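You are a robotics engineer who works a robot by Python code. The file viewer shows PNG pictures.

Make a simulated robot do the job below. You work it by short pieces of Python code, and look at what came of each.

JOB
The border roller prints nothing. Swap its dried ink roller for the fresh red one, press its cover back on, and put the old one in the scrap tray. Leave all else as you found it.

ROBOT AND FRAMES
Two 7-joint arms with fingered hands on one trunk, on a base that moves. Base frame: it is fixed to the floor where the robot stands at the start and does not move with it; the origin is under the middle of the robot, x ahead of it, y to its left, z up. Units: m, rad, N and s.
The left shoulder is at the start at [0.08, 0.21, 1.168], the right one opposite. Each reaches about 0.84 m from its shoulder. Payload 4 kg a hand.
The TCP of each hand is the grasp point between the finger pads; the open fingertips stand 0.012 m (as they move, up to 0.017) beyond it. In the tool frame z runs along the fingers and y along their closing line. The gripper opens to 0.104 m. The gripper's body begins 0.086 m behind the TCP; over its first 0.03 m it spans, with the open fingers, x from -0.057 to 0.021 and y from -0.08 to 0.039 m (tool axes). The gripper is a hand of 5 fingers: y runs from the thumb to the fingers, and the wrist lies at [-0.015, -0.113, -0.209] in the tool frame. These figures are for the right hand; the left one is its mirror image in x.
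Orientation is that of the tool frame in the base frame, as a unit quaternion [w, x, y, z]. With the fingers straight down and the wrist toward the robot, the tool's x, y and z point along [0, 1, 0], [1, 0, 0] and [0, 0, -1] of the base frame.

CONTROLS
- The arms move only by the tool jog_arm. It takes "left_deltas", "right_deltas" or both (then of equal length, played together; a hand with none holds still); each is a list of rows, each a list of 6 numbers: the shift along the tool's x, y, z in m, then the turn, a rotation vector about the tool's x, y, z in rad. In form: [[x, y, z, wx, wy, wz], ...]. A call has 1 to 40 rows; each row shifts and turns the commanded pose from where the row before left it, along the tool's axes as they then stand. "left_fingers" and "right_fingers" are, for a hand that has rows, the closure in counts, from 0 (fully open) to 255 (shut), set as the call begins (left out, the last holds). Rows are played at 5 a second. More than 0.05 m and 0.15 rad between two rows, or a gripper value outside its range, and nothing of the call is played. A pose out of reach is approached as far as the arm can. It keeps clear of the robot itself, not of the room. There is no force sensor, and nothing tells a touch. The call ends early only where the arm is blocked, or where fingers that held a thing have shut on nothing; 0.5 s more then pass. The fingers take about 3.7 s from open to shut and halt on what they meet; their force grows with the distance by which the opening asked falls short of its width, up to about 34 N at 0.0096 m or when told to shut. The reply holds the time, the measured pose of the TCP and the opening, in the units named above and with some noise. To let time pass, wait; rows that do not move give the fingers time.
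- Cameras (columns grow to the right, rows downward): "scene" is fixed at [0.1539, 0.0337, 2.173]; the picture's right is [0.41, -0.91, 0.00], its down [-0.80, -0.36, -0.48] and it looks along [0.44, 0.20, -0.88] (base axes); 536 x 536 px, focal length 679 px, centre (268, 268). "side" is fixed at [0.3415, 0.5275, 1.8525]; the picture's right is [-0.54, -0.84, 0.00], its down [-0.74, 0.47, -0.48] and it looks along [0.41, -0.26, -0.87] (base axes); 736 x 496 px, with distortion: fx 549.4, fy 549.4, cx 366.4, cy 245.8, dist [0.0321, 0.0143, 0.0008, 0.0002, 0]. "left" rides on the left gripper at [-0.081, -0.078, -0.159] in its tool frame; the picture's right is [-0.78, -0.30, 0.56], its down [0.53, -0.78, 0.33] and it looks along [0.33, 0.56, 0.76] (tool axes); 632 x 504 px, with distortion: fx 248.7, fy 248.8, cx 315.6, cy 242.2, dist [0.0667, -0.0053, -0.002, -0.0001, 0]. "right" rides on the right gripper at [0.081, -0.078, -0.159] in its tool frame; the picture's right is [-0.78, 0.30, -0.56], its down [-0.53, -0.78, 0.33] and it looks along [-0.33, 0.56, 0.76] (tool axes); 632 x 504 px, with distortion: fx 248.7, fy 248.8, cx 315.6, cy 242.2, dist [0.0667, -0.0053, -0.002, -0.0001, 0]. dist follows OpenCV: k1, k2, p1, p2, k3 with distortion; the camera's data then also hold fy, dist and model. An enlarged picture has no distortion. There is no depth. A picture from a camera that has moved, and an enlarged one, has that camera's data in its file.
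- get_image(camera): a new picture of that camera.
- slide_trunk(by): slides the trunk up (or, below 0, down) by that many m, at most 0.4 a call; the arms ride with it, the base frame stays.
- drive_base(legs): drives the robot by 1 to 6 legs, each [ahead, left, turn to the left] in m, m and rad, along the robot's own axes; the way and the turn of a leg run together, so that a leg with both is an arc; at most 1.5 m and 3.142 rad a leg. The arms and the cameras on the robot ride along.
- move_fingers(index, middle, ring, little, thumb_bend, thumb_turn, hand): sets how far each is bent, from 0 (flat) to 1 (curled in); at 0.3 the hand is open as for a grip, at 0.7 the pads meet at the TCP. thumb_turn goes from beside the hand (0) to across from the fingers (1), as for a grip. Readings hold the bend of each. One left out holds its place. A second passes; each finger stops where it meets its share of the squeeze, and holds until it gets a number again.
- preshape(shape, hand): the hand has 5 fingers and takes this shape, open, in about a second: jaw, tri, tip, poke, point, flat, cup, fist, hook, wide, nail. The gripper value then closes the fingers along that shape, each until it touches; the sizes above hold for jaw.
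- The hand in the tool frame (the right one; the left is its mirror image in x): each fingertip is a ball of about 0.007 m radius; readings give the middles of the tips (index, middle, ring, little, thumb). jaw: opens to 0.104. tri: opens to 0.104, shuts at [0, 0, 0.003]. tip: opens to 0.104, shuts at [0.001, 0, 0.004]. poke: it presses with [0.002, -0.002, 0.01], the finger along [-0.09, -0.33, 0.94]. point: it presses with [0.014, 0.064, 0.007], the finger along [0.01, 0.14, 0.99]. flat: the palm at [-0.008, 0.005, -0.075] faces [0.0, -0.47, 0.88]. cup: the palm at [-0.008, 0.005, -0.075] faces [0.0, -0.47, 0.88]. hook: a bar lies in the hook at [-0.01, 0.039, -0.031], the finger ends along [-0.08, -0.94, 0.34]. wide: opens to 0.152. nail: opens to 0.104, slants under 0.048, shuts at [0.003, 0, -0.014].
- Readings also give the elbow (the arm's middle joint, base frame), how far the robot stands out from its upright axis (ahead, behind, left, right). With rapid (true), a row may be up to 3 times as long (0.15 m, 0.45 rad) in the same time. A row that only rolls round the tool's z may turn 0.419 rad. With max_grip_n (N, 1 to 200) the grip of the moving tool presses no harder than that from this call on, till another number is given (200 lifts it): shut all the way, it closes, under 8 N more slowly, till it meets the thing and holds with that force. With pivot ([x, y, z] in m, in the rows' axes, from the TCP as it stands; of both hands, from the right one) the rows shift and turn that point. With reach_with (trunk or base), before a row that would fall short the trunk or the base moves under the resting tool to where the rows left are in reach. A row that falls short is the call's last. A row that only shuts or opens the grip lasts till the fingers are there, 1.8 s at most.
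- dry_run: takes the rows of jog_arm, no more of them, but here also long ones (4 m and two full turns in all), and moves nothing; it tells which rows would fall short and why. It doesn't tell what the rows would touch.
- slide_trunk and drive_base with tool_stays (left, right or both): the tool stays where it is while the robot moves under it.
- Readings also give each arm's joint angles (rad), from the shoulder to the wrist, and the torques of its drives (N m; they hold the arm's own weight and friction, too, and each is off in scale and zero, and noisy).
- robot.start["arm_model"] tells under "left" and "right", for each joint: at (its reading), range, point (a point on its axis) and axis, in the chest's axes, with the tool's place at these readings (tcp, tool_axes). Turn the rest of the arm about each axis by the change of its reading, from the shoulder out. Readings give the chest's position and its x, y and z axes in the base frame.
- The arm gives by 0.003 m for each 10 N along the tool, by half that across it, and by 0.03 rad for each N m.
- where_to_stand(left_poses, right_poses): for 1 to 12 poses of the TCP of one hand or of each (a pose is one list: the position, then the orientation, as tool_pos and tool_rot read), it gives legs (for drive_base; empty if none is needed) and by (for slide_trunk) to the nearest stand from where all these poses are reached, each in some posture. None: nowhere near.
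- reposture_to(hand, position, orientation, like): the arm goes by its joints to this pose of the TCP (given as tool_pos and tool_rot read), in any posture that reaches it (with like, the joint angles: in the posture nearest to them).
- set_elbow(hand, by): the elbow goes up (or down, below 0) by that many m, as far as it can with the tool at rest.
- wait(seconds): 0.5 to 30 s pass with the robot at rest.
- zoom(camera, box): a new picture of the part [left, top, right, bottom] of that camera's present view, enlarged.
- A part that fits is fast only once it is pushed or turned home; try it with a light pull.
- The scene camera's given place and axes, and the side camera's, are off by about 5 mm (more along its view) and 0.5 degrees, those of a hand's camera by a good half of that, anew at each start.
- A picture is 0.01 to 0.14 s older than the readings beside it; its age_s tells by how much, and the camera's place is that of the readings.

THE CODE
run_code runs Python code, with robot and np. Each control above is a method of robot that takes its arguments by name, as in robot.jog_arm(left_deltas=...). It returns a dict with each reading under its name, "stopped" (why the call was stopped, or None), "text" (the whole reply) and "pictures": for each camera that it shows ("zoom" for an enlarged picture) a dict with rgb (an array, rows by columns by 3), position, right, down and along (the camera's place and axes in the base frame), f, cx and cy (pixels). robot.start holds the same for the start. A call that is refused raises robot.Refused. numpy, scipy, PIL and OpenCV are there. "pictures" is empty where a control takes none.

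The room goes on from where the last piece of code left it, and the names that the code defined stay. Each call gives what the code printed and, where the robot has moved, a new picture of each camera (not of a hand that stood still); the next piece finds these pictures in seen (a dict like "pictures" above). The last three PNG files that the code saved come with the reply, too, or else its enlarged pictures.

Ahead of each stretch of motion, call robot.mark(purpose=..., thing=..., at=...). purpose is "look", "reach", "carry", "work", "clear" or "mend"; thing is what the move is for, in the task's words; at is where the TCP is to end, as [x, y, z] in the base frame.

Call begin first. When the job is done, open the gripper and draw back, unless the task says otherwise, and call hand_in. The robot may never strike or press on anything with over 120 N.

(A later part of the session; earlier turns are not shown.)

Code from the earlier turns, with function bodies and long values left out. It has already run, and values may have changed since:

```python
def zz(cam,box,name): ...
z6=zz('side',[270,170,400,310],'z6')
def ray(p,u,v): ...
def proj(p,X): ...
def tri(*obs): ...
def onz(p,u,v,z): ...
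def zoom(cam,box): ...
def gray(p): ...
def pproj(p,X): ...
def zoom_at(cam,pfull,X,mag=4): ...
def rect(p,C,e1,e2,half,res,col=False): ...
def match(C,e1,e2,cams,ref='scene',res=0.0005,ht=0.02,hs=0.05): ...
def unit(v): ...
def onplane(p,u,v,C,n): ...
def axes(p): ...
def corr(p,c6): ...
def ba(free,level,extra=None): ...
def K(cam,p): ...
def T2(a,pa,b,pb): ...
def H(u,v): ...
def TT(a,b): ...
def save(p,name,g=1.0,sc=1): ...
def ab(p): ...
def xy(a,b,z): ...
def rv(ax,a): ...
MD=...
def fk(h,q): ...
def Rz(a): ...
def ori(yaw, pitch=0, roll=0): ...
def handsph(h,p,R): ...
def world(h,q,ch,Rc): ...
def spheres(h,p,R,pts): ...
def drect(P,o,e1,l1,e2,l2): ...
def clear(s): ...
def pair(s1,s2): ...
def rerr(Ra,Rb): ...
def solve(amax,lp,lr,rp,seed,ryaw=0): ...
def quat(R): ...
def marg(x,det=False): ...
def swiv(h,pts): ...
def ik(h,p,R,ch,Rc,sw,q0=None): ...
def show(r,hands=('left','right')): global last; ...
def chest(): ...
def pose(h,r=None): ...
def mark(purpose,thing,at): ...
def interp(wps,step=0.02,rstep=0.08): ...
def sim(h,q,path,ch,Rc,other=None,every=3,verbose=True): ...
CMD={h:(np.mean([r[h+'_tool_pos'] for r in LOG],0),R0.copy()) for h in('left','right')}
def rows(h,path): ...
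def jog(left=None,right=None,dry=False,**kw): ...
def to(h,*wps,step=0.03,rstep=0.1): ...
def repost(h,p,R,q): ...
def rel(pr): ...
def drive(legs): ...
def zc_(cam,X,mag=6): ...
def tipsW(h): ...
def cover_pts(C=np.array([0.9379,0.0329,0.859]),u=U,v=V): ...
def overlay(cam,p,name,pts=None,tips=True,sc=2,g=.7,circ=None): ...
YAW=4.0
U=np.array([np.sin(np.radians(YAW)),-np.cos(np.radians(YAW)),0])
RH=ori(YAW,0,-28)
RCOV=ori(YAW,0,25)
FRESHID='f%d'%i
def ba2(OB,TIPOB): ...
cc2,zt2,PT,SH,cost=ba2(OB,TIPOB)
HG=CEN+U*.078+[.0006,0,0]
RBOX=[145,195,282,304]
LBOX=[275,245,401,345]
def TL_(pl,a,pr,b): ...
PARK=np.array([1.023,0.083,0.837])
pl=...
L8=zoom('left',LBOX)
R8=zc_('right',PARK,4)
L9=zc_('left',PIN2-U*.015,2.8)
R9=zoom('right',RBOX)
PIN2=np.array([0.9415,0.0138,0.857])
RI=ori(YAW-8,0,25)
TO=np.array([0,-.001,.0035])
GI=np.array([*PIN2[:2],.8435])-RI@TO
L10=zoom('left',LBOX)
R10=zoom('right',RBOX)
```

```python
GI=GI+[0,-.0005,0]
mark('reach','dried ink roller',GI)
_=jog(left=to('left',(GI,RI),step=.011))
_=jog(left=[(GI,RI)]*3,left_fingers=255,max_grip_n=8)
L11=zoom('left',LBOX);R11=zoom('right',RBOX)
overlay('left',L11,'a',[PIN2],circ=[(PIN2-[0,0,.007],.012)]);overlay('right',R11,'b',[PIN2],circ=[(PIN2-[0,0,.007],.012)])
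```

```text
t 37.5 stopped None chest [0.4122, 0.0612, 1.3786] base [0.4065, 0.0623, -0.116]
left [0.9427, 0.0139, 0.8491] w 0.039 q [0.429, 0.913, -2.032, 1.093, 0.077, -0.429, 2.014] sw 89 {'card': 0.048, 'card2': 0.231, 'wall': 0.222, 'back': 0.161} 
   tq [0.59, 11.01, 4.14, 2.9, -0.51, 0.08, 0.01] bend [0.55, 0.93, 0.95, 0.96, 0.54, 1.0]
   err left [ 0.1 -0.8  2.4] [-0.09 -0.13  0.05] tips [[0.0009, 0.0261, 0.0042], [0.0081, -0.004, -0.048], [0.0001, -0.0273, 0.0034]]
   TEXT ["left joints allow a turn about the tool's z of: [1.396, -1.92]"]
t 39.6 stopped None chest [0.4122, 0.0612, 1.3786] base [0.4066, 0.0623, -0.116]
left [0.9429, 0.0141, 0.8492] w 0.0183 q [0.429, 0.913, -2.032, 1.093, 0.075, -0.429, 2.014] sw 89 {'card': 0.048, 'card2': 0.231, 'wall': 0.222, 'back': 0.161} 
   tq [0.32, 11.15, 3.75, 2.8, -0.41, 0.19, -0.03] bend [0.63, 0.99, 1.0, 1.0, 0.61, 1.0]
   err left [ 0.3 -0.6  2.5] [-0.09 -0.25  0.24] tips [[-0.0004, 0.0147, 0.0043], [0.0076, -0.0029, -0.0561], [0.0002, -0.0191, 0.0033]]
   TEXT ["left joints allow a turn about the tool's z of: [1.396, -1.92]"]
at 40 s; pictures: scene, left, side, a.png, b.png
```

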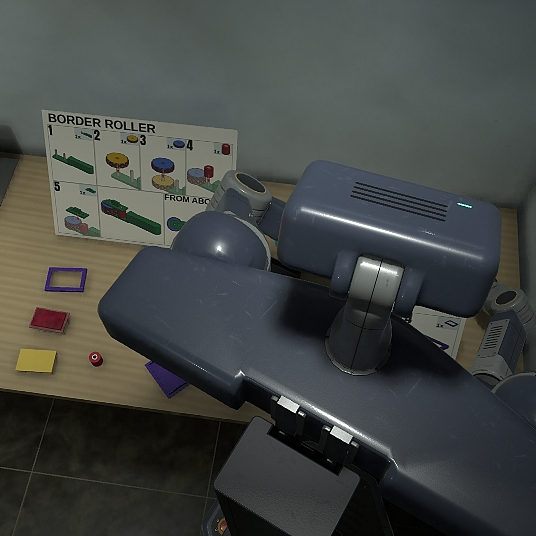

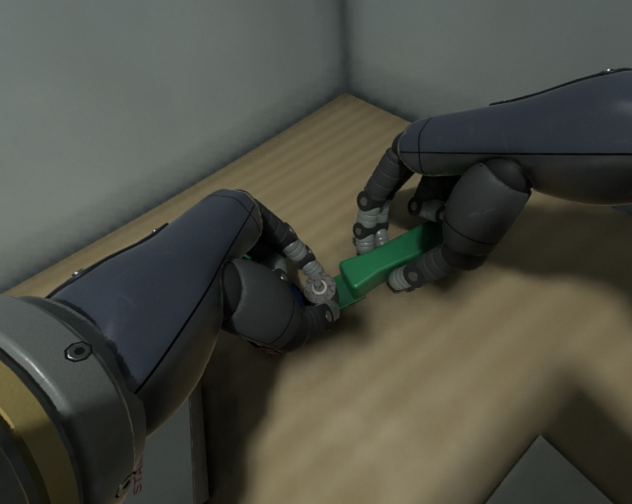

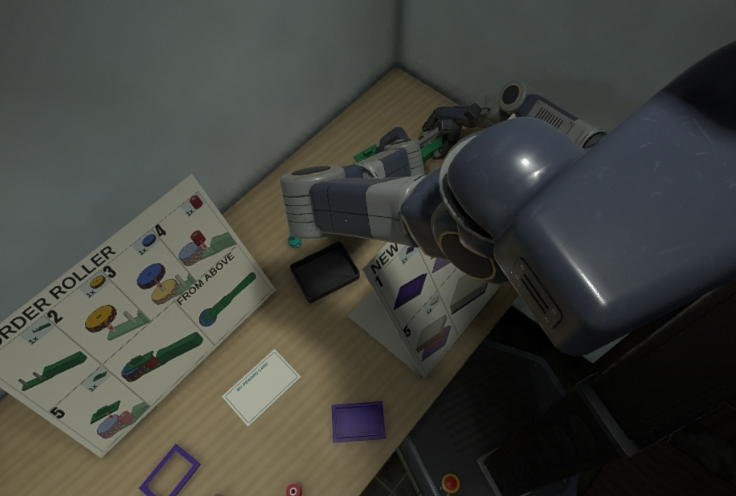

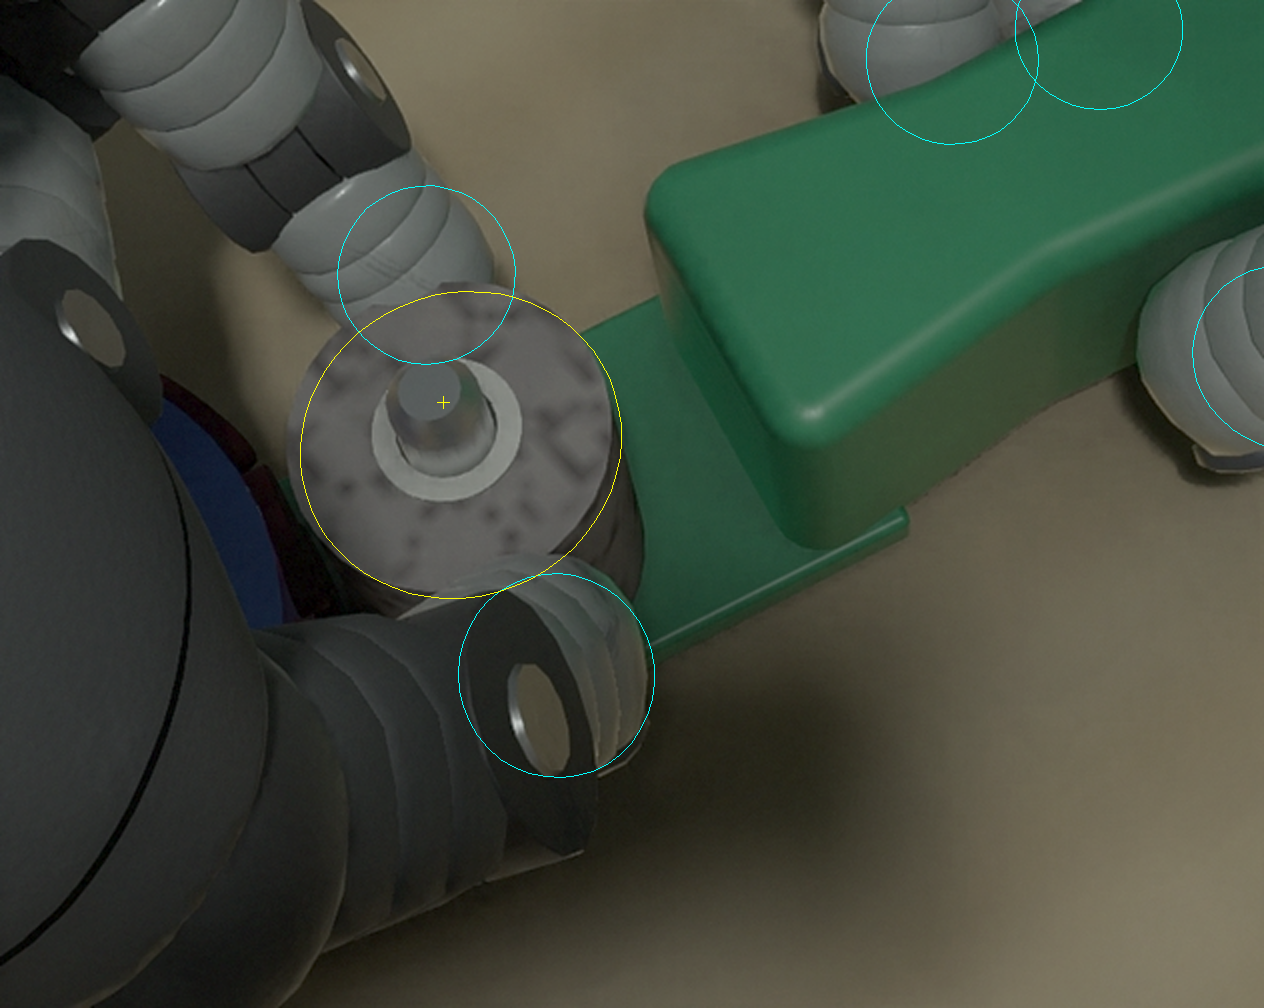

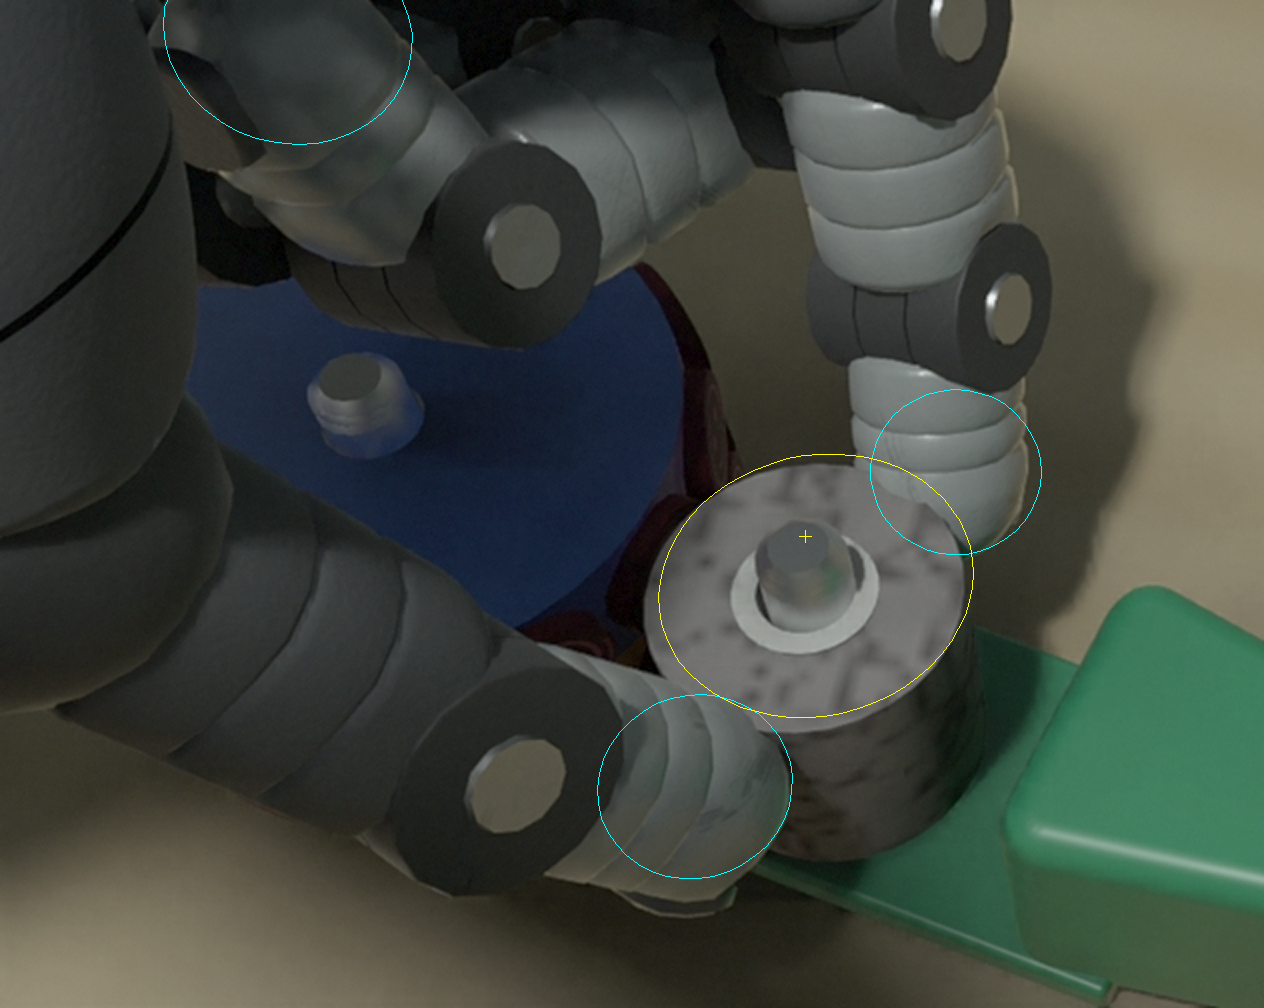

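```python
mark('work','dried ink roller',GI+[0,0,.048])
_=jog(left=[(GI+[0,0,z],RI) for z in(.003,.008,.014,.021,.029,.038,.048)])
RBOX2=[130,160,300,295]
L12=zoom('left',LBOX);R12=zoom('right',RBOX2)
overlay('left',L12,'a',[PIN2],circ=[(PIN2+[0,0,.041],.012)]);overlay('right',R12,'b',[PIN2],circ=[(PIN2+[0,0,.041],.012),(PIN2+[0,0,.016],.012)])
ch,Rc=chest();spR=spheres('right',*world('right',np.array(last['right_joint angles']),ch,Rc)[:3])
print([onz(K('side',z6),*q,0.843) for q in [(207,340),(387,254),(457,368),(272,462)]])
TRAY=np.array([.811,.326,.846])
for yaw in(-20,-35):
    RT=ori(yaw,0,25)
    q=sim('left',last['left_joint angles'],to('left',(np.array([.90,.17,.92]),ori((yaw-4)/2,0,25)),(TRAY+[0.005,-.01,.06],RT),(TRAY,RT)),ch,Rc,spR)
```

```text
t 41.6 stopped None chest [0.4122, 0.0613, 1.3784] base [0.4065, 0.0623, -0.116]
left [0.9432, 0.0153, 0.8962] w 0.0183 q [0.464, 1.054, -2.084, 1.271, 0.19, -0.517, 2.016] sw 94 {'card': 0.06, 'card2': 0.229, 'wall': 0.222, 'back': 0.161} 
   tq [0.46, 12.01, 4.17, 2.61, -0.41, 0.26, -0.07] bend [0.63, 1.0, 1.0, 1.0, 0.61, 1.0]
   err left [0.6 0.6 1.5] [-0.09 -0.25  0.24] tips [[-0.0004, 0.0147, 0.0043], [0.0081, -0.0021, -0.0584], [0.0002, -0.0191, 0.0033]]
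   TEXT ["left joints allow a turn about the tool's z of: [1.745, -2.094]"]
[array([0.8566, 0.3807, 0.843 ]), array([0.8483, 0.2644, 0.843 ]), array([0.7632, 0.2703, 0.843 ]), array([0.7705, 0.3876, 0.843 ])]
   [ 0.911 -0.217  0.899] sw   97 [ 0.56  1.08 -2.14  1.33  0.18 -0.47  2.  ] {'card': 0.066, 'arm': 0.069} 
   [ 0.912 -0.137  0.912] sw  105 [ 0.82  1.18 -2.27  1.47  0.13 -0.32  1.95] {'card': 0.076} 
   [ 0.905 -0.056  0.918] sw  113 [ 1.06  1.27 -2.37  1.54  0.05 -0.11  1.89] {'card': 0.078} 
   [0.885 0.026 0.911] sw  120 [ 1.29  1.31 -2.45  1.53 -0.05  0.12  1.8 ] {'card': 0.06} 
   [0.871 0.084 0.886] sw  124 [ 1.42  1.27 -2.49  1.41 -0.11  0.31  1.7 ] {'card': 0.05, 'card2': 0.06} 
   [0.869 0.091 0.846] sw  122 [ 1.43  1.15 -2.49  1.26 -0.13  0.37  1.64] {'card': 0.065, 'card2': 0.04} 
  min {'card': 0.048, 'card2': 0.04, 'wall': 0.249, 'back': 0.154, 'arm': 0.069}
   [ 0.911 -0.217  0.899] sw   98 [ 0.55  1.09 -2.15  1.32  0.19 -0.44  1.99] {'card': 0.069, 'arm': 0.07} 
   [ 0.912 -0.137  0.912] sw  109 [ 0.79  1.22 -2.3   1.44  0.15 -0.21  1.92] {} 
   [ 0.905 -0.056  0.918] sw  119 [ 0.99  1.32 -2.4   1.47  0.07  0.06  1.84] {} 
   [0.885 0.026 0.911] sw  127 [ 1.18  1.36 -2.48  1.42 -0.02  0.33  1.72] {'card': 0.071} 
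   [0.871 0.084 0.886] sw  131 [ 1.27  1.31 -2.52  1.28 -0.08  0.54  1.61] {'card': 0.064, 'card2': 0.058} 
   [0.869 0.091 0.846] sw  129 [ 1.26  1.19 -2.52  1.12 -0.09  0.59  1.55] {'card': 0.079, 'card2': 0.039} 
  min {'card': 0.063, 'card2': 0.039, 'wall': 0.248, 'back': 0.151, 'arm': 0.07}
at 42 s; pictures: scene, left, side, a.png, b.png
```

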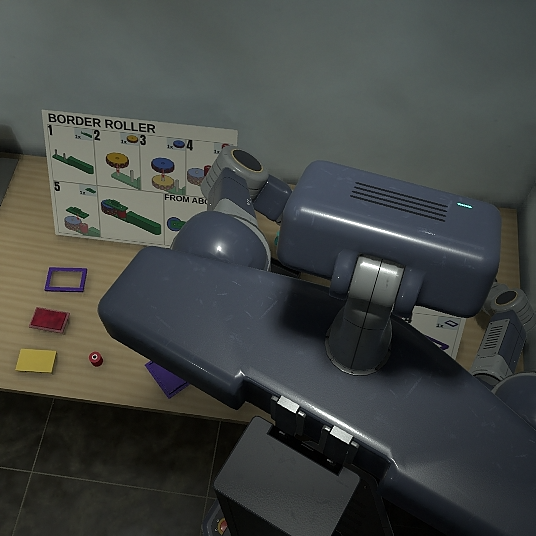

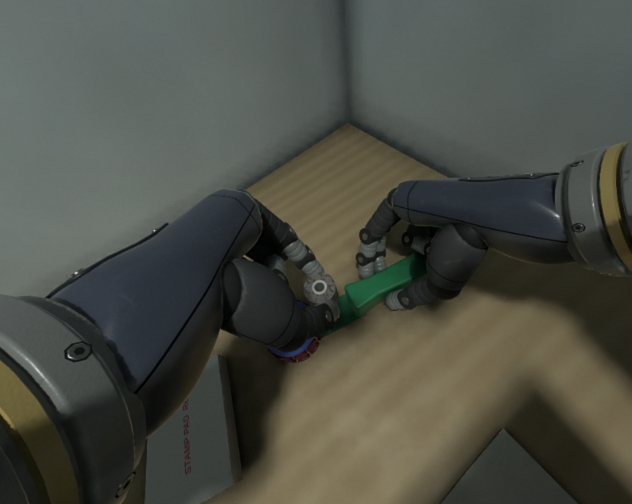

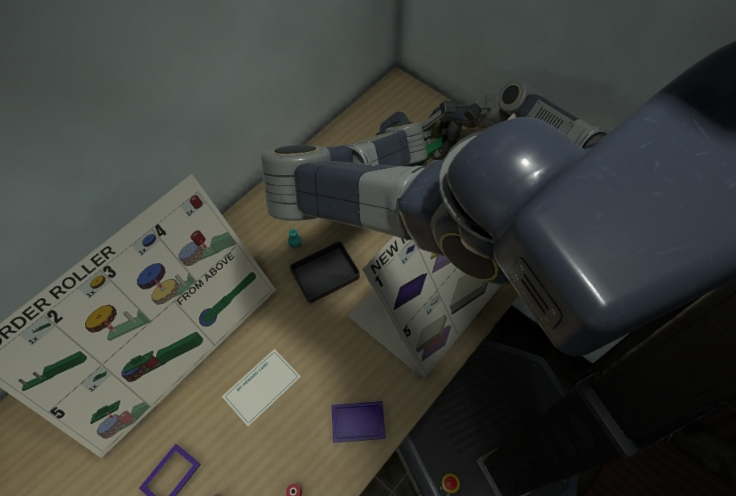

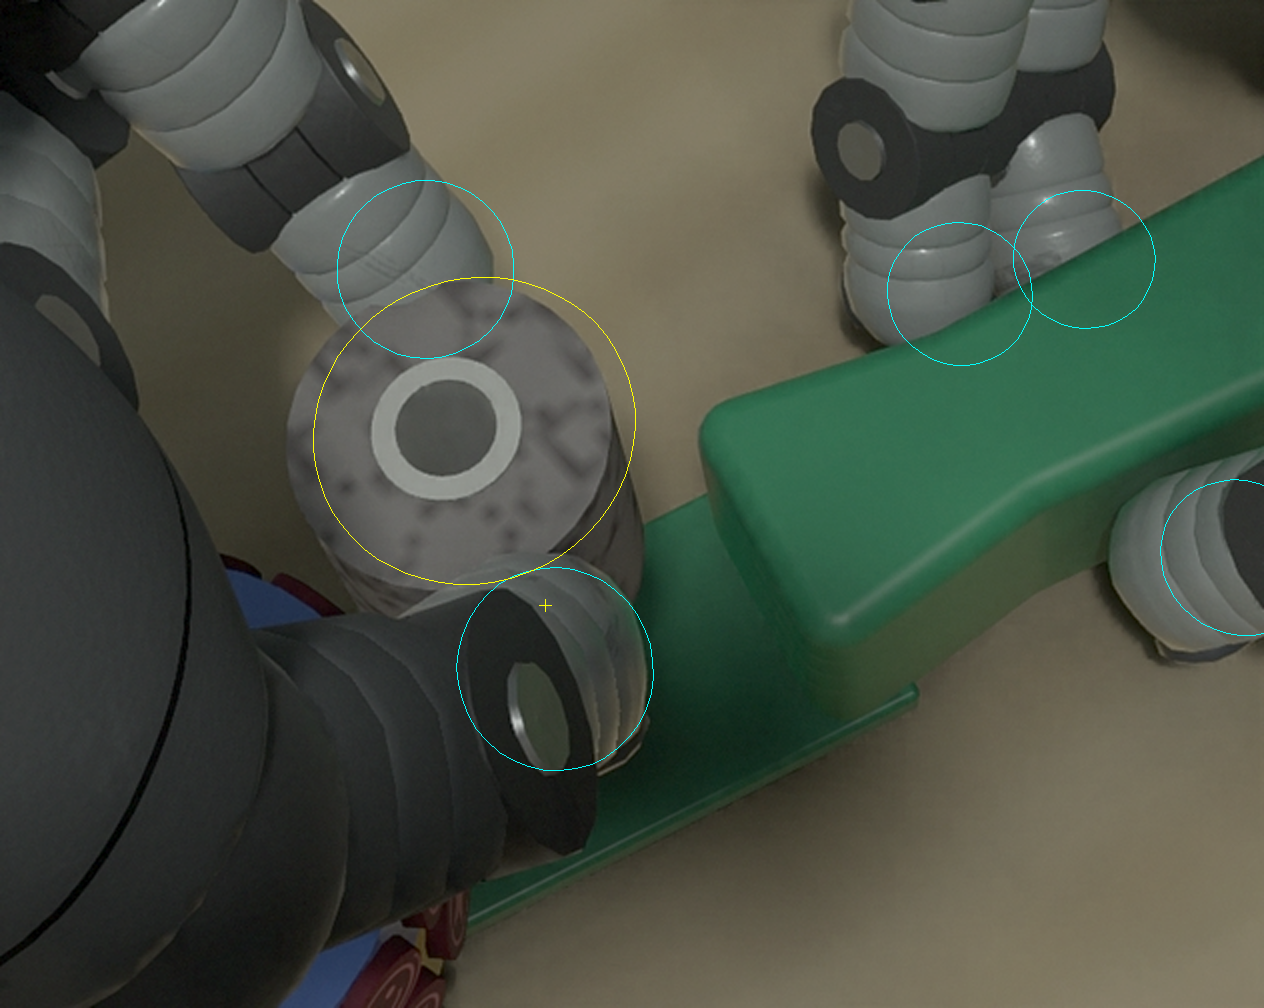

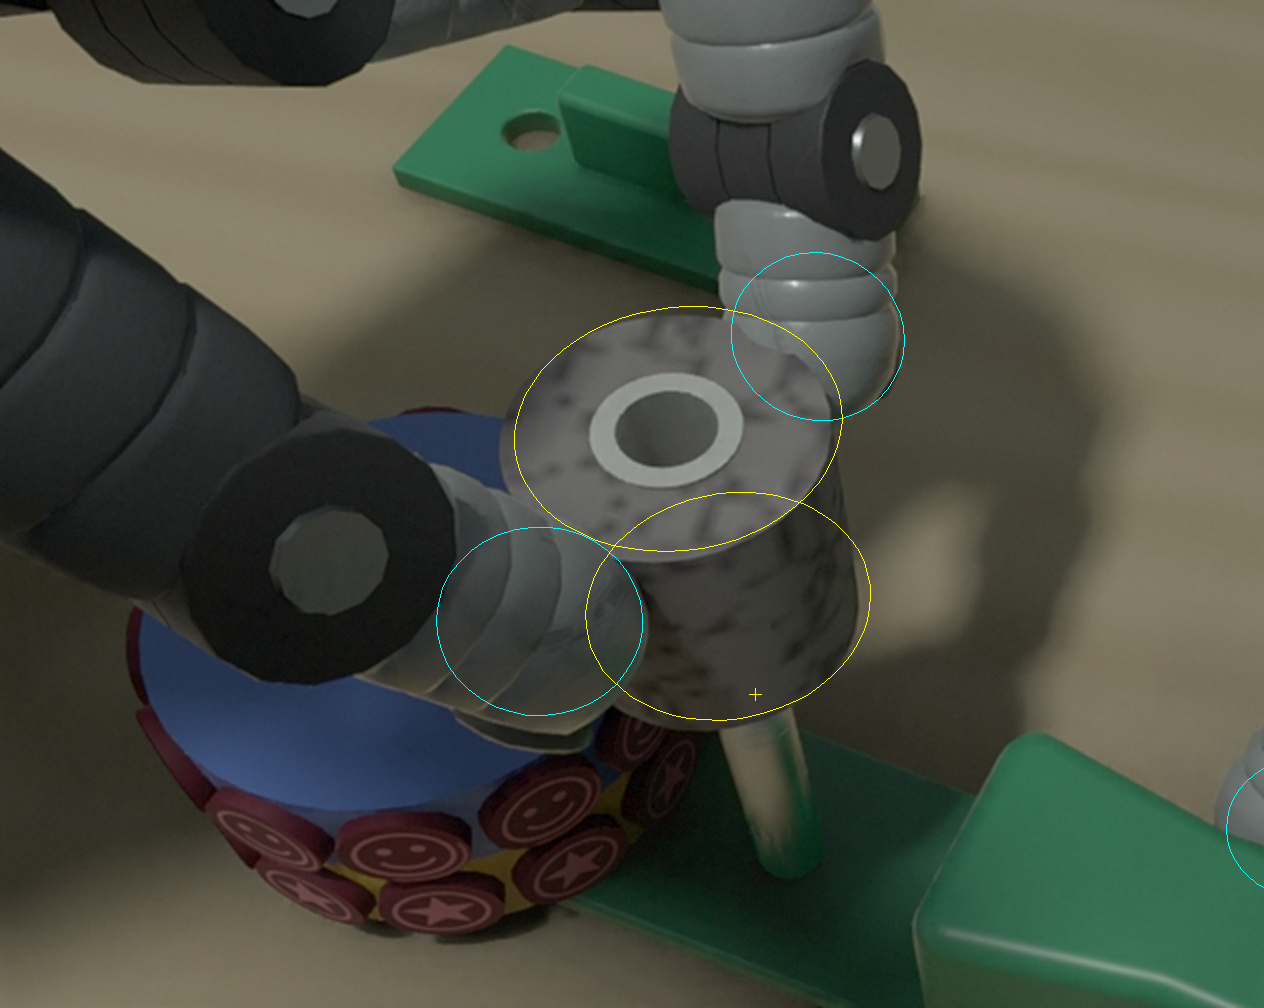

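```python
TRAY=np.array([.814,.317,.8462]);RT=ori(-27,0,25)
pl=to('left',(np.array([.90,.17,.92]),ori(-16,0,25)),(TRAY+[0.01,-.015,.06],RT),step=.035)+[(TRAY+[0,0,z],RT) for z in(.04,.022,.01,.004,0)]
r=jog(left=pl,dry=True)
if 'every row is in reach' in r['text']:
    mark('carry','dried ink roller',TRAY)
    _=jog(left=pl)
    L13=zoom('left',[230,210,440,378]);L13b=zoom('left',LBOX);R13=zoom('right',RBOX2)
    save(L13,'a',.6,1.5);save(L13b,'b',.7,2);save(R13,'c',.7,2)
```

```text
every row is in reach
left fingertips at the last pose, as now bent (base frame): [[0.827, 0.308, 0.842], [0.827, 0.346, 0.896], [0.832, 0.364, 0.895], [0.838, 0.376, 0.894], [0.796, 0.324, 0.843]]
t 45.0 stopped None chest [0.4099, 0.0634, 1.3783] base [0.4065, 0.0623, -0.116]
left [0.8142, 0.3167, 0.8461] w 0.0183 q [1.335, 1.173, -2.501, 1.223, -0.098, 0.443, 1.597] sw 125 {'card': 0.068, 'card2': 0.047, 'wall': 0.533, 'back': 0.194} 
   tq [-0.06, 10.67, 2.82, 1.35, 0.14, 0.22, -0.07] bend [0.63, 1.0, 1.0, 1.0, 0.61, 1.0]
   err left [ 0.2 -0.3 -0.1] [ 0.05 -0.06 -0.04] tips [[-0.0004, 0.0147, 0.0043], [0.0081, -0.0021, -0.0584], [0.0002, -0.0191, 0.0033]]
   TEXT ["left joints allow a turn about the tool's z of: [1.571, -0.349]"]
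at 45 s; pictures: scene, left, side, a.png, b.png, c.png
```

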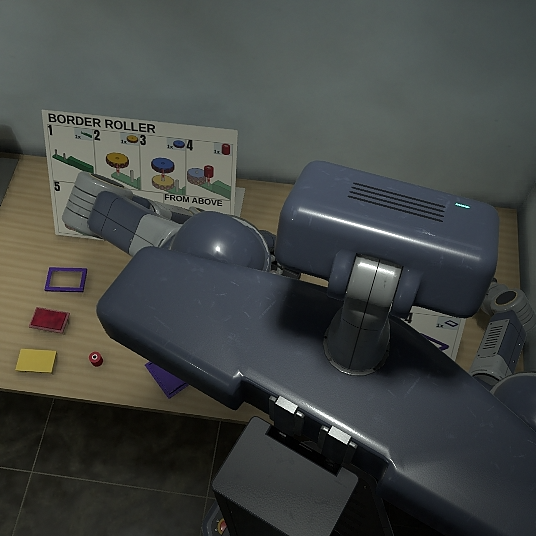

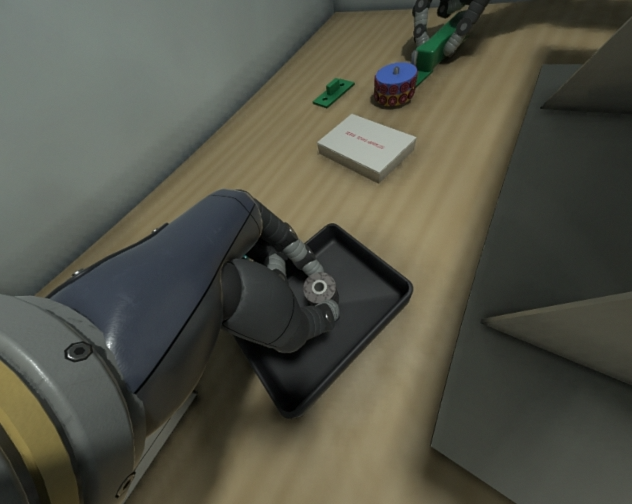

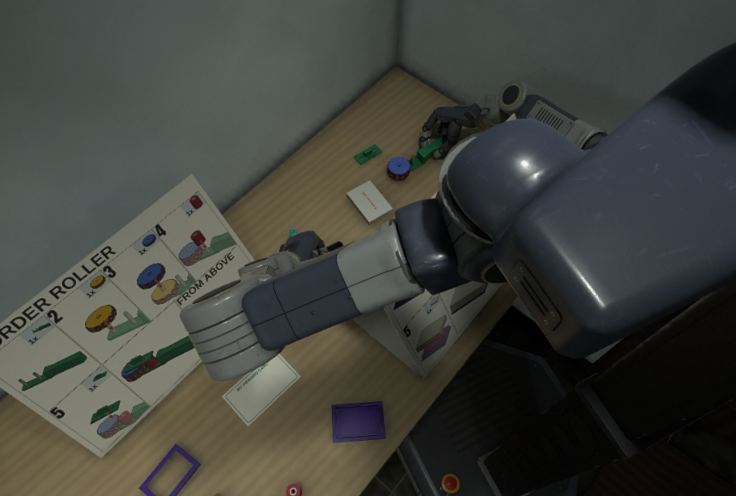

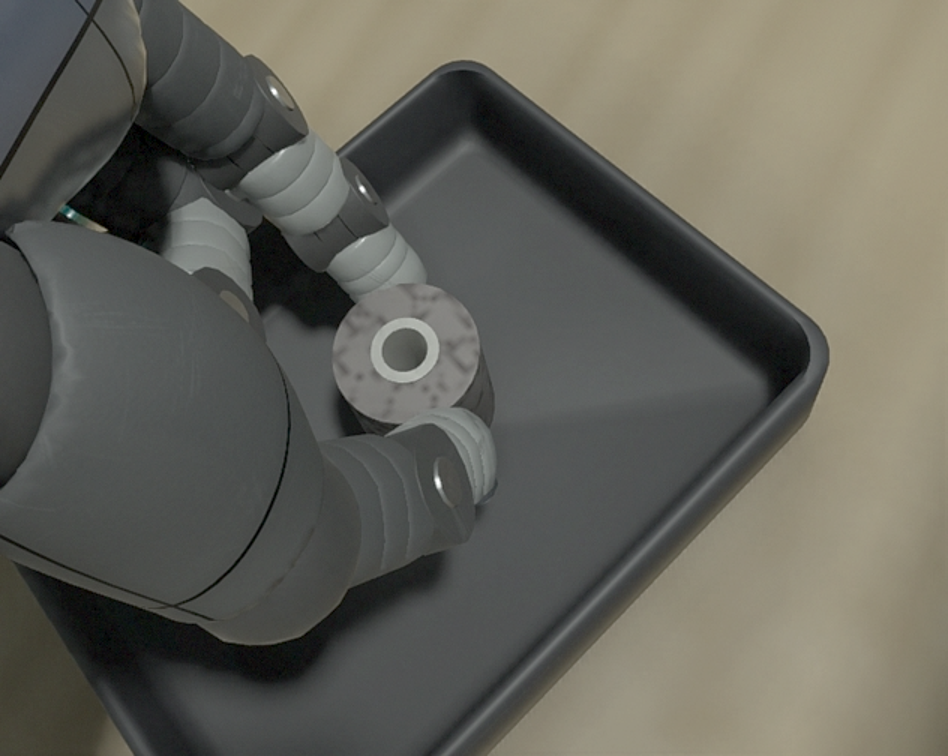

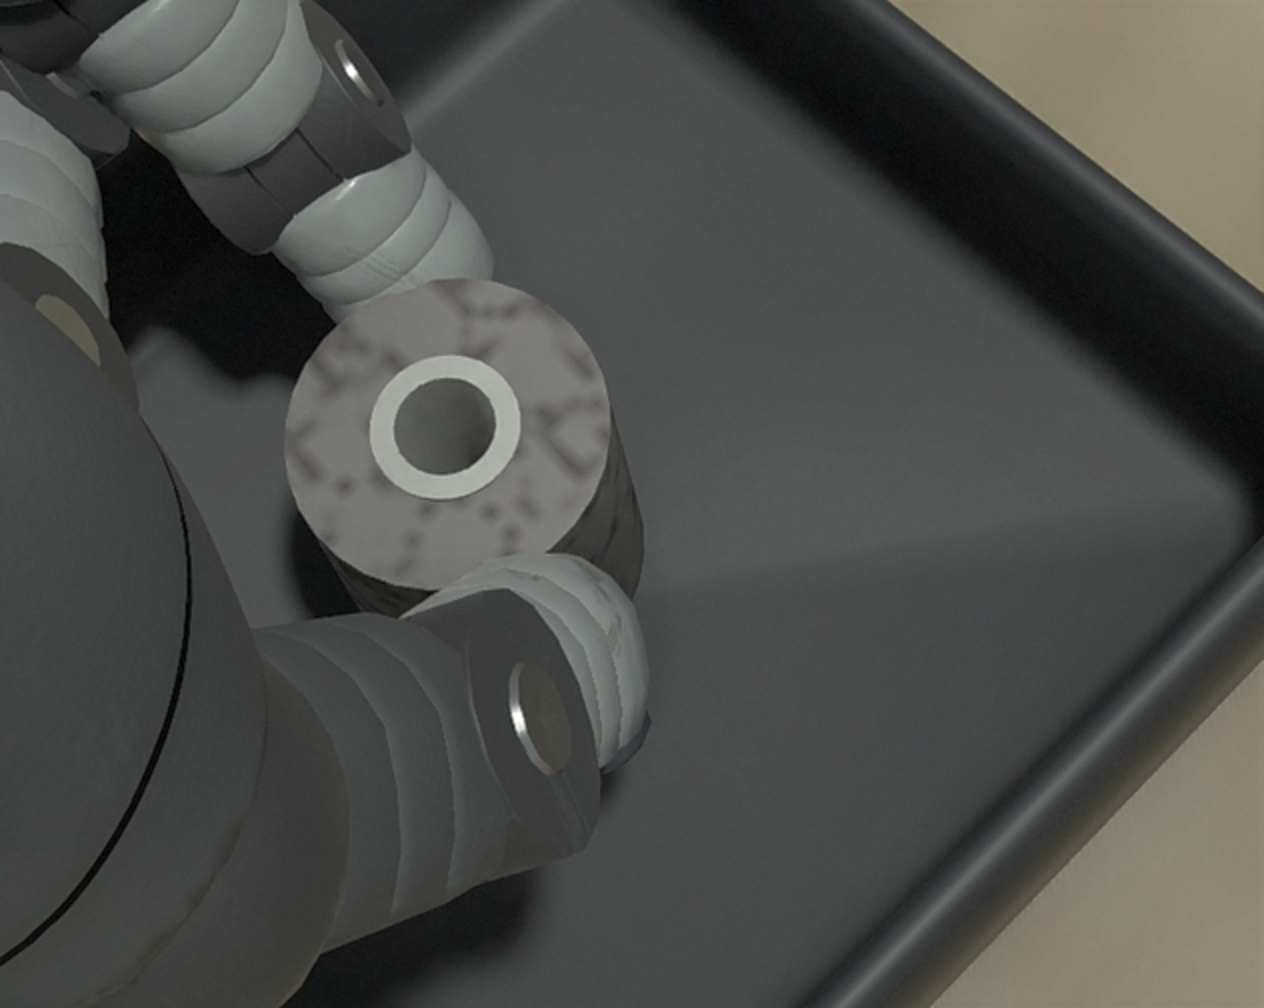

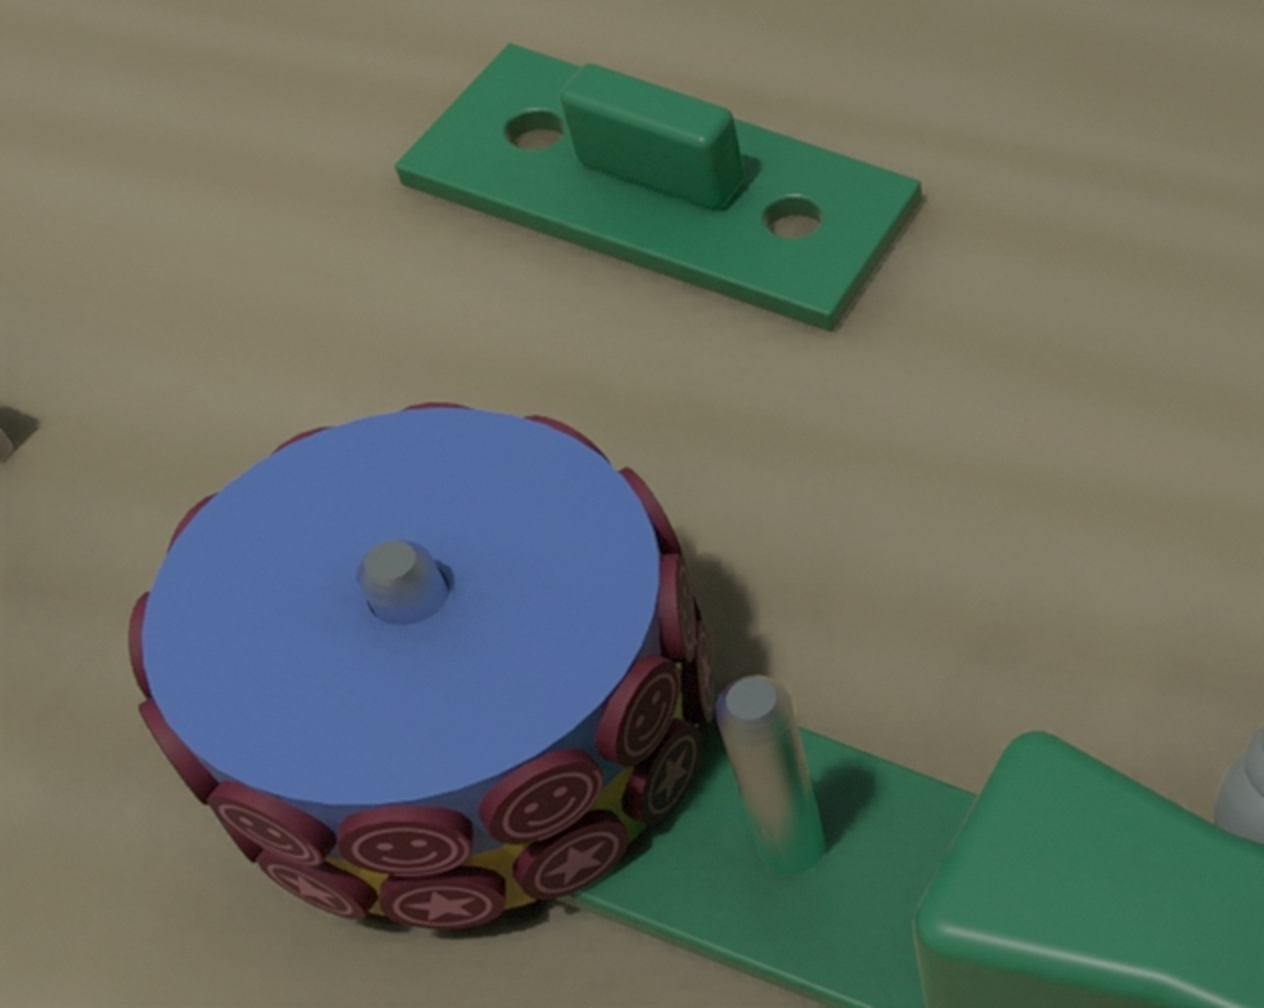

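```python
def sim(h,q,path,ch,Rc,other=None,every=3,verbose=True):
    q=np.array(q,float);lo,hi=MD[h]['rng'].T;lo=lo+.02;hi=hi-.02;mn={}
    for k,(p,R) in enumerate(path):
        for it in range(15):
            a,B,pts,axs=world(h,q,ch,Rc);e=np.r_[p-a,rerr(R,B)]
            J=np.vstack([np.cross(axs,a-pts).T,axs.T]);dq=0.6*J.T@np.linalg.solve(J@J.T+1e-4*np.eye(6),e)
            bad=(q+dq<lo)|(q+dq>hi)
            if bad.any(): J[:,bad]=0;dq=0.6*J.T@np.linalg.solve(J@J.T+1e-4*np.eye(6),e)
            q=np.clip(q+dq,lo,hi)
        sp=spheres(h,a,B,pts);c={k_:float(v.min()) for k_,v in clear(sp).items()}
        if other is not None: c['arm']=float(pair(sp[3:],other[3:]).min())
        for k_,v in c.items(): mn[k_]=round(min(mn.get(k_,9),v),3)
        if verbose and (k%every==0 or k==len(path)-1): print('  ',ab(p).round(3),'sw %4.0f'%np.degrees(swiv(h,pts)),q.round(2),{k_:round(v,3) for k_,v in c.items() if v<.08},'ERR' if np.abs(e).max()>2e-3 else '')
    print('  min',mn);return q
ch,Rc=chest();FRESH=PT[FRESHID].copy();print(FRESH)
for yf in(-95,-115):
    RF=ori(yf,0,25);GF=np.array([*FRESH[:2],.8385])-RF@TO
    W1=(TRAY+[0,0,.06],RT);W2=(xy(.81,.23,.925),ori(-50,0,25));W3=(GF+[.02,-.01,.06],RF)
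    q=sim('left',last['left_joint angles'],to('left',W1,W2,W3,(GF,RF)),ch,Rc,spR)
    q=sim('left',q,interp([(GF,RF),W3,W2,(xy(.875,.07,.925),RT),(np.array([.90,.17,.92]),ori(-16,0,25)),(GI+[0,0,.048],RI),(GI,RI)],.03,.1),ch,Rc,spR)
_=jog(left=to('left',W1,W2,W3,(GF,RF)),dry=True)
```

```text
[0.4854 0.5811 0.8461]
   [0.87  0.082 0.876] sw  126 [ 1.33  1.26 -2.51  1.32 -0.09  0.42  1.64] {'card': 0.057, 'card2': 0.056} 
   [0.85  0.131 0.912] sw  133 [ 1.41  1.4  -2.54  1.36 -0.13  0.61  1.59] {'card': 0.064, 'card2': 0.058} 
   [0.82  0.205 0.922] sw  137 [ 1.49  1.43 -2.55  1.23 -0.26  0.91  1.47] {'card2': 0.076} 
   [0.773 0.27  0.92 ] sw  138 [ 1.57  1.41 -2.55  1.11 -0.43  1.16  1.29] {} 
   [0.718 0.33  0.912] sw  138 [ 1.64  1.38 -2.55  1.02 -0.65  1.32  1.08] {} 
   [0.662 0.389 0.904] sw  138 [ 1.72  1.35 -2.55  0.96 -0.88  1.41  0.84] {} 
   [0.633 0.419 0.862] sw  138 [ 1.74  1.21 -2.55  0.76 -1.    1.42  0.68] {} 
   [0.627 0.424 0.842] sw  139 [ 1.72  1.14 -2.54  0.64 -1.01  1.43  0.63] {} 
  min {'card': 0.053, 'card2': 0.056, 'wall': 0.532, 'back': 0.191, 'arm': 0.343}
   [0.633 0.419 0.862] sw  138 [ 1.74  1.21 -2.54  0.76 -1.    1.43  0.68] {} 
   [0.662 0.389 0.904] sw  135 [ 1.74  1.34 -2.5   0.96 -0.94  1.43  0.86] {} 
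   [0.718 0.33  0.912] sw  128 [ 1.71  1.33 -2.41  1.02 -0.81  1.38  1.14] {} 
   [0.773 0.27  0.92 ] sw  123 [ 1.68  1.32 -2.34  1.11 -0.71  1.23  1.42] {} 
   [0.821 0.203 0.925] sw  118 [ 1.64  1.32 -2.3   1.24 -0.65  0.99  1.69] {'card2': 0.077} 
   [0.853 0.123 0.925] sw  115 [ 1.55  1.3  -2.31  1.4  -0.64  0.67  1.95] {'card': 0.064, 'card2': 0.065} 
   [0.881 0.044 0.924] sw  114 [ 1.37  1.3  -2.35  1.5  -0.61  0.33  2.2 ] {'card': 0.065} 
   [ 0.9   -0.032  0.922] sw  117 [ 1.1   1.31 -2.39  1.52 -0.53  0.05  2.4 ] {'card': 0.078} 
   [ 0.912 -0.11   0.916] sw  121 [ 0.78  1.33 -2.42  1.47 -0.35 -0.19  2.54] {} 
   [ 0.911 -0.19   0.903] sw  122 [ 0.46  1.3  -2.43  1.37 -0.11 -0.39  2.61] {'card': 0.072} 
   [ 0.911 -0.244  0.871] sw  120 [ 0.25  1.2  -2.39  1.16  0.   -0.44  2.63] {'card': 0.066, 'arm': 0.031} 
   [ 0.911 -0.244  0.847] sw  118 [ 0.24  1.12 -2.37  1.07 -0.06 -0.41  2.65] {'card': 0.062, 'arm': 0.025} 
  min {'card': 0.057, 'card2': 0.063, 'wall': 0.223, 'back': 0.152, 'arm': 0.025}
   [0.87  0.082 0.876] sw  126 [ 1.33  1.26 -2.51  1.32 -0.09  0.42  1.64] {'card': 0.057, 'card2': 0.056} 
   [0.85  0.131 0.912] sw  133 [ 1.41  1.4  -2.54  1.36 -0.13  0.61  1.59] {'card': 0.064, 'card2': 0.058} 
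   [0.82  0.205 0.922] sw  137 [ 1.49  1.43 -2.55  1.23 -0.26  0.91  1.47] {'card2': 0.076} 
   [0.782 0.26  0.921] sw  138 [ 1.53  1.42 -2.55  1.11 -0.42  1.15  1.31] {} 
   [0.74  0.305 0.915] sw  138 [ 1.56  1.39 -2.55  1.05 -0.61  1.29  1.12] {} 
   [0.699 0.349 0.909] sw  138 [ 1.6   1.38 -2.55  1.05 -0.84  1.36  0.93] {} 
   [0.657 0.394 0.904] sw  137 [ 1.68  1.37 -2.55  1.09 -1.1   1.38  0.76] {} 
   [0.632 0.419 0.862] sw  136 [ 1.72  1.24 -2.55  0.95 -1.25  1.36  0.64] {} 
   [0.626 0.424 0.842] sw  136 [ 1.71  1.18 -2.55  0.86 -1.26  1.35  0.6 ] {} 
  min {'card': 0.053, 'card2': 0.056, 'wall': 0.532, 'back': 0.191, 'arm': 0.343}
   [0.632 0.419 0.862] sw  135 [ 1.72  1.24 -2.54  0.95 -1.26  1.36  0.64] {} 
   [0.657 0.394 0.904] sw  132 [ 1.72  1.34 -2.48  1.09 -1.18  1.42  0.78] {} 
   [0.699 0.349 0.909] sw  126 [ 1.69  1.31 -2.38  1.05 -1.04  1.45  1.  ] {} 
   [0.74  0.305 0.915] sw  120 [ 1.68  1.29 -2.3   1.05 -0.91  1.4   1.24] {} 
   [0.782 0.26  0.921] sw  115 [ 1.68  1.28 -2.24  1.11 -0.82  1.27  1.49] {} 
   [0.821 0.203 0.925] sw  111 [ 1.68  1.26 -2.22  1.24 -0.78  1.04  1.75] {'card2': 0.077} 
   [0.853 0.123 0.925] sw  108 [ 1.6   1.25 -2.24  1.4  -0.79  0.72  2.04] {'card': 0.064, 'card2': 0.065} 
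   [0.881 0.044 0.924] sw  109 [ 1.41  1.25 -2.3   1.5  -0.8   0.37  2.33] {'card': 0.065} 
   [ 0.9   -0.032  0.922] sw  116 [ 1.11  1.3  -2.38  1.52 -0.74  0.06  2.59] {'card': 0.078} 
   [ 0.912 -0.11   0.916] sw  125 [ 0.74  1.36 -2.47  1.47 -0.51 -0.22  2.75] {} 
   [ 0.911 -0.19   0.903] sw  129 [ 0.4   1.35 -2.51  1.37 -0.21 -0.4   2.81] {'card': 0.072} 
   [ 0.911 -0.244  0.871] sw  129 [ 0.18  1.25 -2.5   1.16 -0.05 -0.44  2.83] {'card': 0.066, 'arm': 0.031} 
   [ 0.911 -0.244  0.847] sw  127 [ 0.17  1.17 -2.48  1.07 -0.11 -0.41  2.84] {'card': 0.063, 'arm': 0.025} 
  min {'card': 0.057, 'card2': 0.063, 'wall': 0.223, 'back': 0.152, 'arm': 0.025}
every row is in reach
left fingertips at the last pose, as now bent (base frame): [[0.478, 0.565, 0.836], [0.515, 0.567, 0.89], [0.533, 0.562, 0.889], [0.545, 0.556, 0.889], [0.492, 0.596, 0.837]]
at 45 s; pictures: scene, side
```

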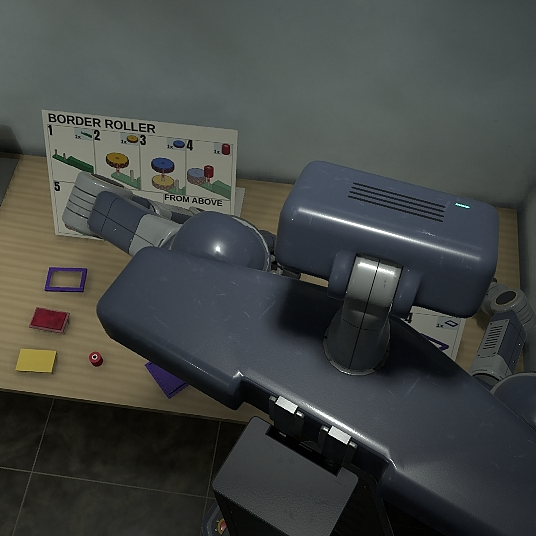

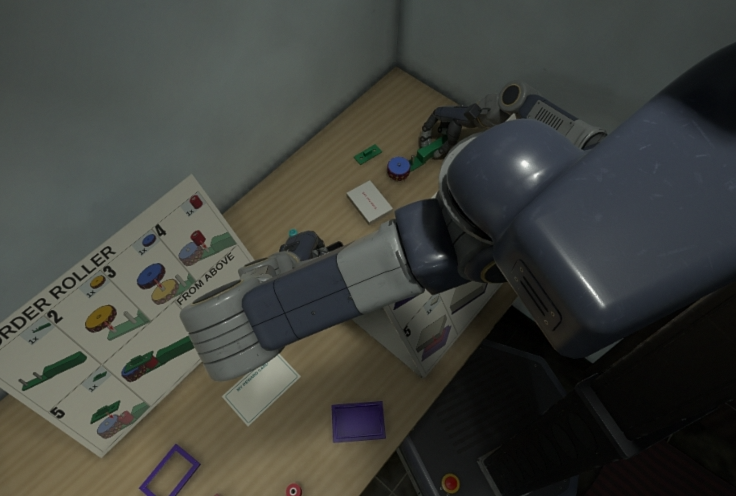

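```python
RF=ori(-100,0,25);GF=np.array([*FRESH[:2],.8385])-RF@TO;W3=(GF+[.015,-.01,.06],RF)
mark('clear','dried ink roller',TRAY)
_=jog(left=[CMD['left']]*1,left_fingers=160)
mark('reach','fresh red ink roller',GF+[0,0,.02])
_=jog(left=to('left',W1,W2,W3,step=.033,rstep=.12)+[(GF+[0.003,-.002,.035],RF),(GF+[0,0,.02],RF)])
L14=zoom('left',LBOX);S14=zoom('scene',[50,315,140,405])
overlay('left',L14,'a',[FRESH],circ=[(FRESH,.012)]);overlay('scene',S14,'b',[FRESH],circ=[(FRESH,.012)])
```

```text
t 46.7 stopped None chest [0.4104, 0.0635, 1.3783] base [0.4066, 0.0623, -0.116]
left [0.8143, 0.3178, 0.8459] w 0.0368 q [1.335, 1.171, -2.503, 1.222, -0.099, 0.44, 1.597] sw 125 {'card': 0.068, 'card2': 0.047, 'wall': 0.533, 'back': 0.194} 
   tq [0.2, 11.44, 3.39, 1.79, 0.31, 0.53, -0.03] bend [0.54, 0.93, 0.96, 0.96, 0.55, 1.0]
   err left [ 0.3  0.8 -0.3] [ 0.2  -0.1  -0.05] tips [[-0.0008, 0.0265, 0.0049], [0.0088, -0.0045, -0.0472], [0.0003, -0.026, 0.0024]]
   TEXT ["left joints allow a turn about the tool's z of: [1.571, -0.349]"]
t 50.5 stopped None chest [0.4082, 0.0639, 1.3788] base [0.4066, 0.0623, -0.116]
left [0.4866, 0.5794, 0.8594] w 0.0373 q [1.791, 1.187, -2.452, 0.789, -1.176, 1.452, 0.658] sw 131 {'card': 0.216, 'card2': 0.194, 'wall': 0.534, 'back': 0.335} 
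   tq [0.29, 13.71, 1.74, -0.08, -0.07, 0.85, 0.01] bend [0.54, 0.93, 0.95, 0.96, 0.55, 1.0]
   err left [-0.  -0.4 -2.3] [-0.54 -0.26  0.24] tips [[-0.0008, 0.0265, 0.0049], [0.0088, -0.0045, -0.0472], [0.0003, -0.026, 0.0024]]
   TEXT ["left joints allow a turn about the tool's z of: [2.094, -0.349]"]
at 51 s; pictures: scene, left, side, a.png, b.png
```

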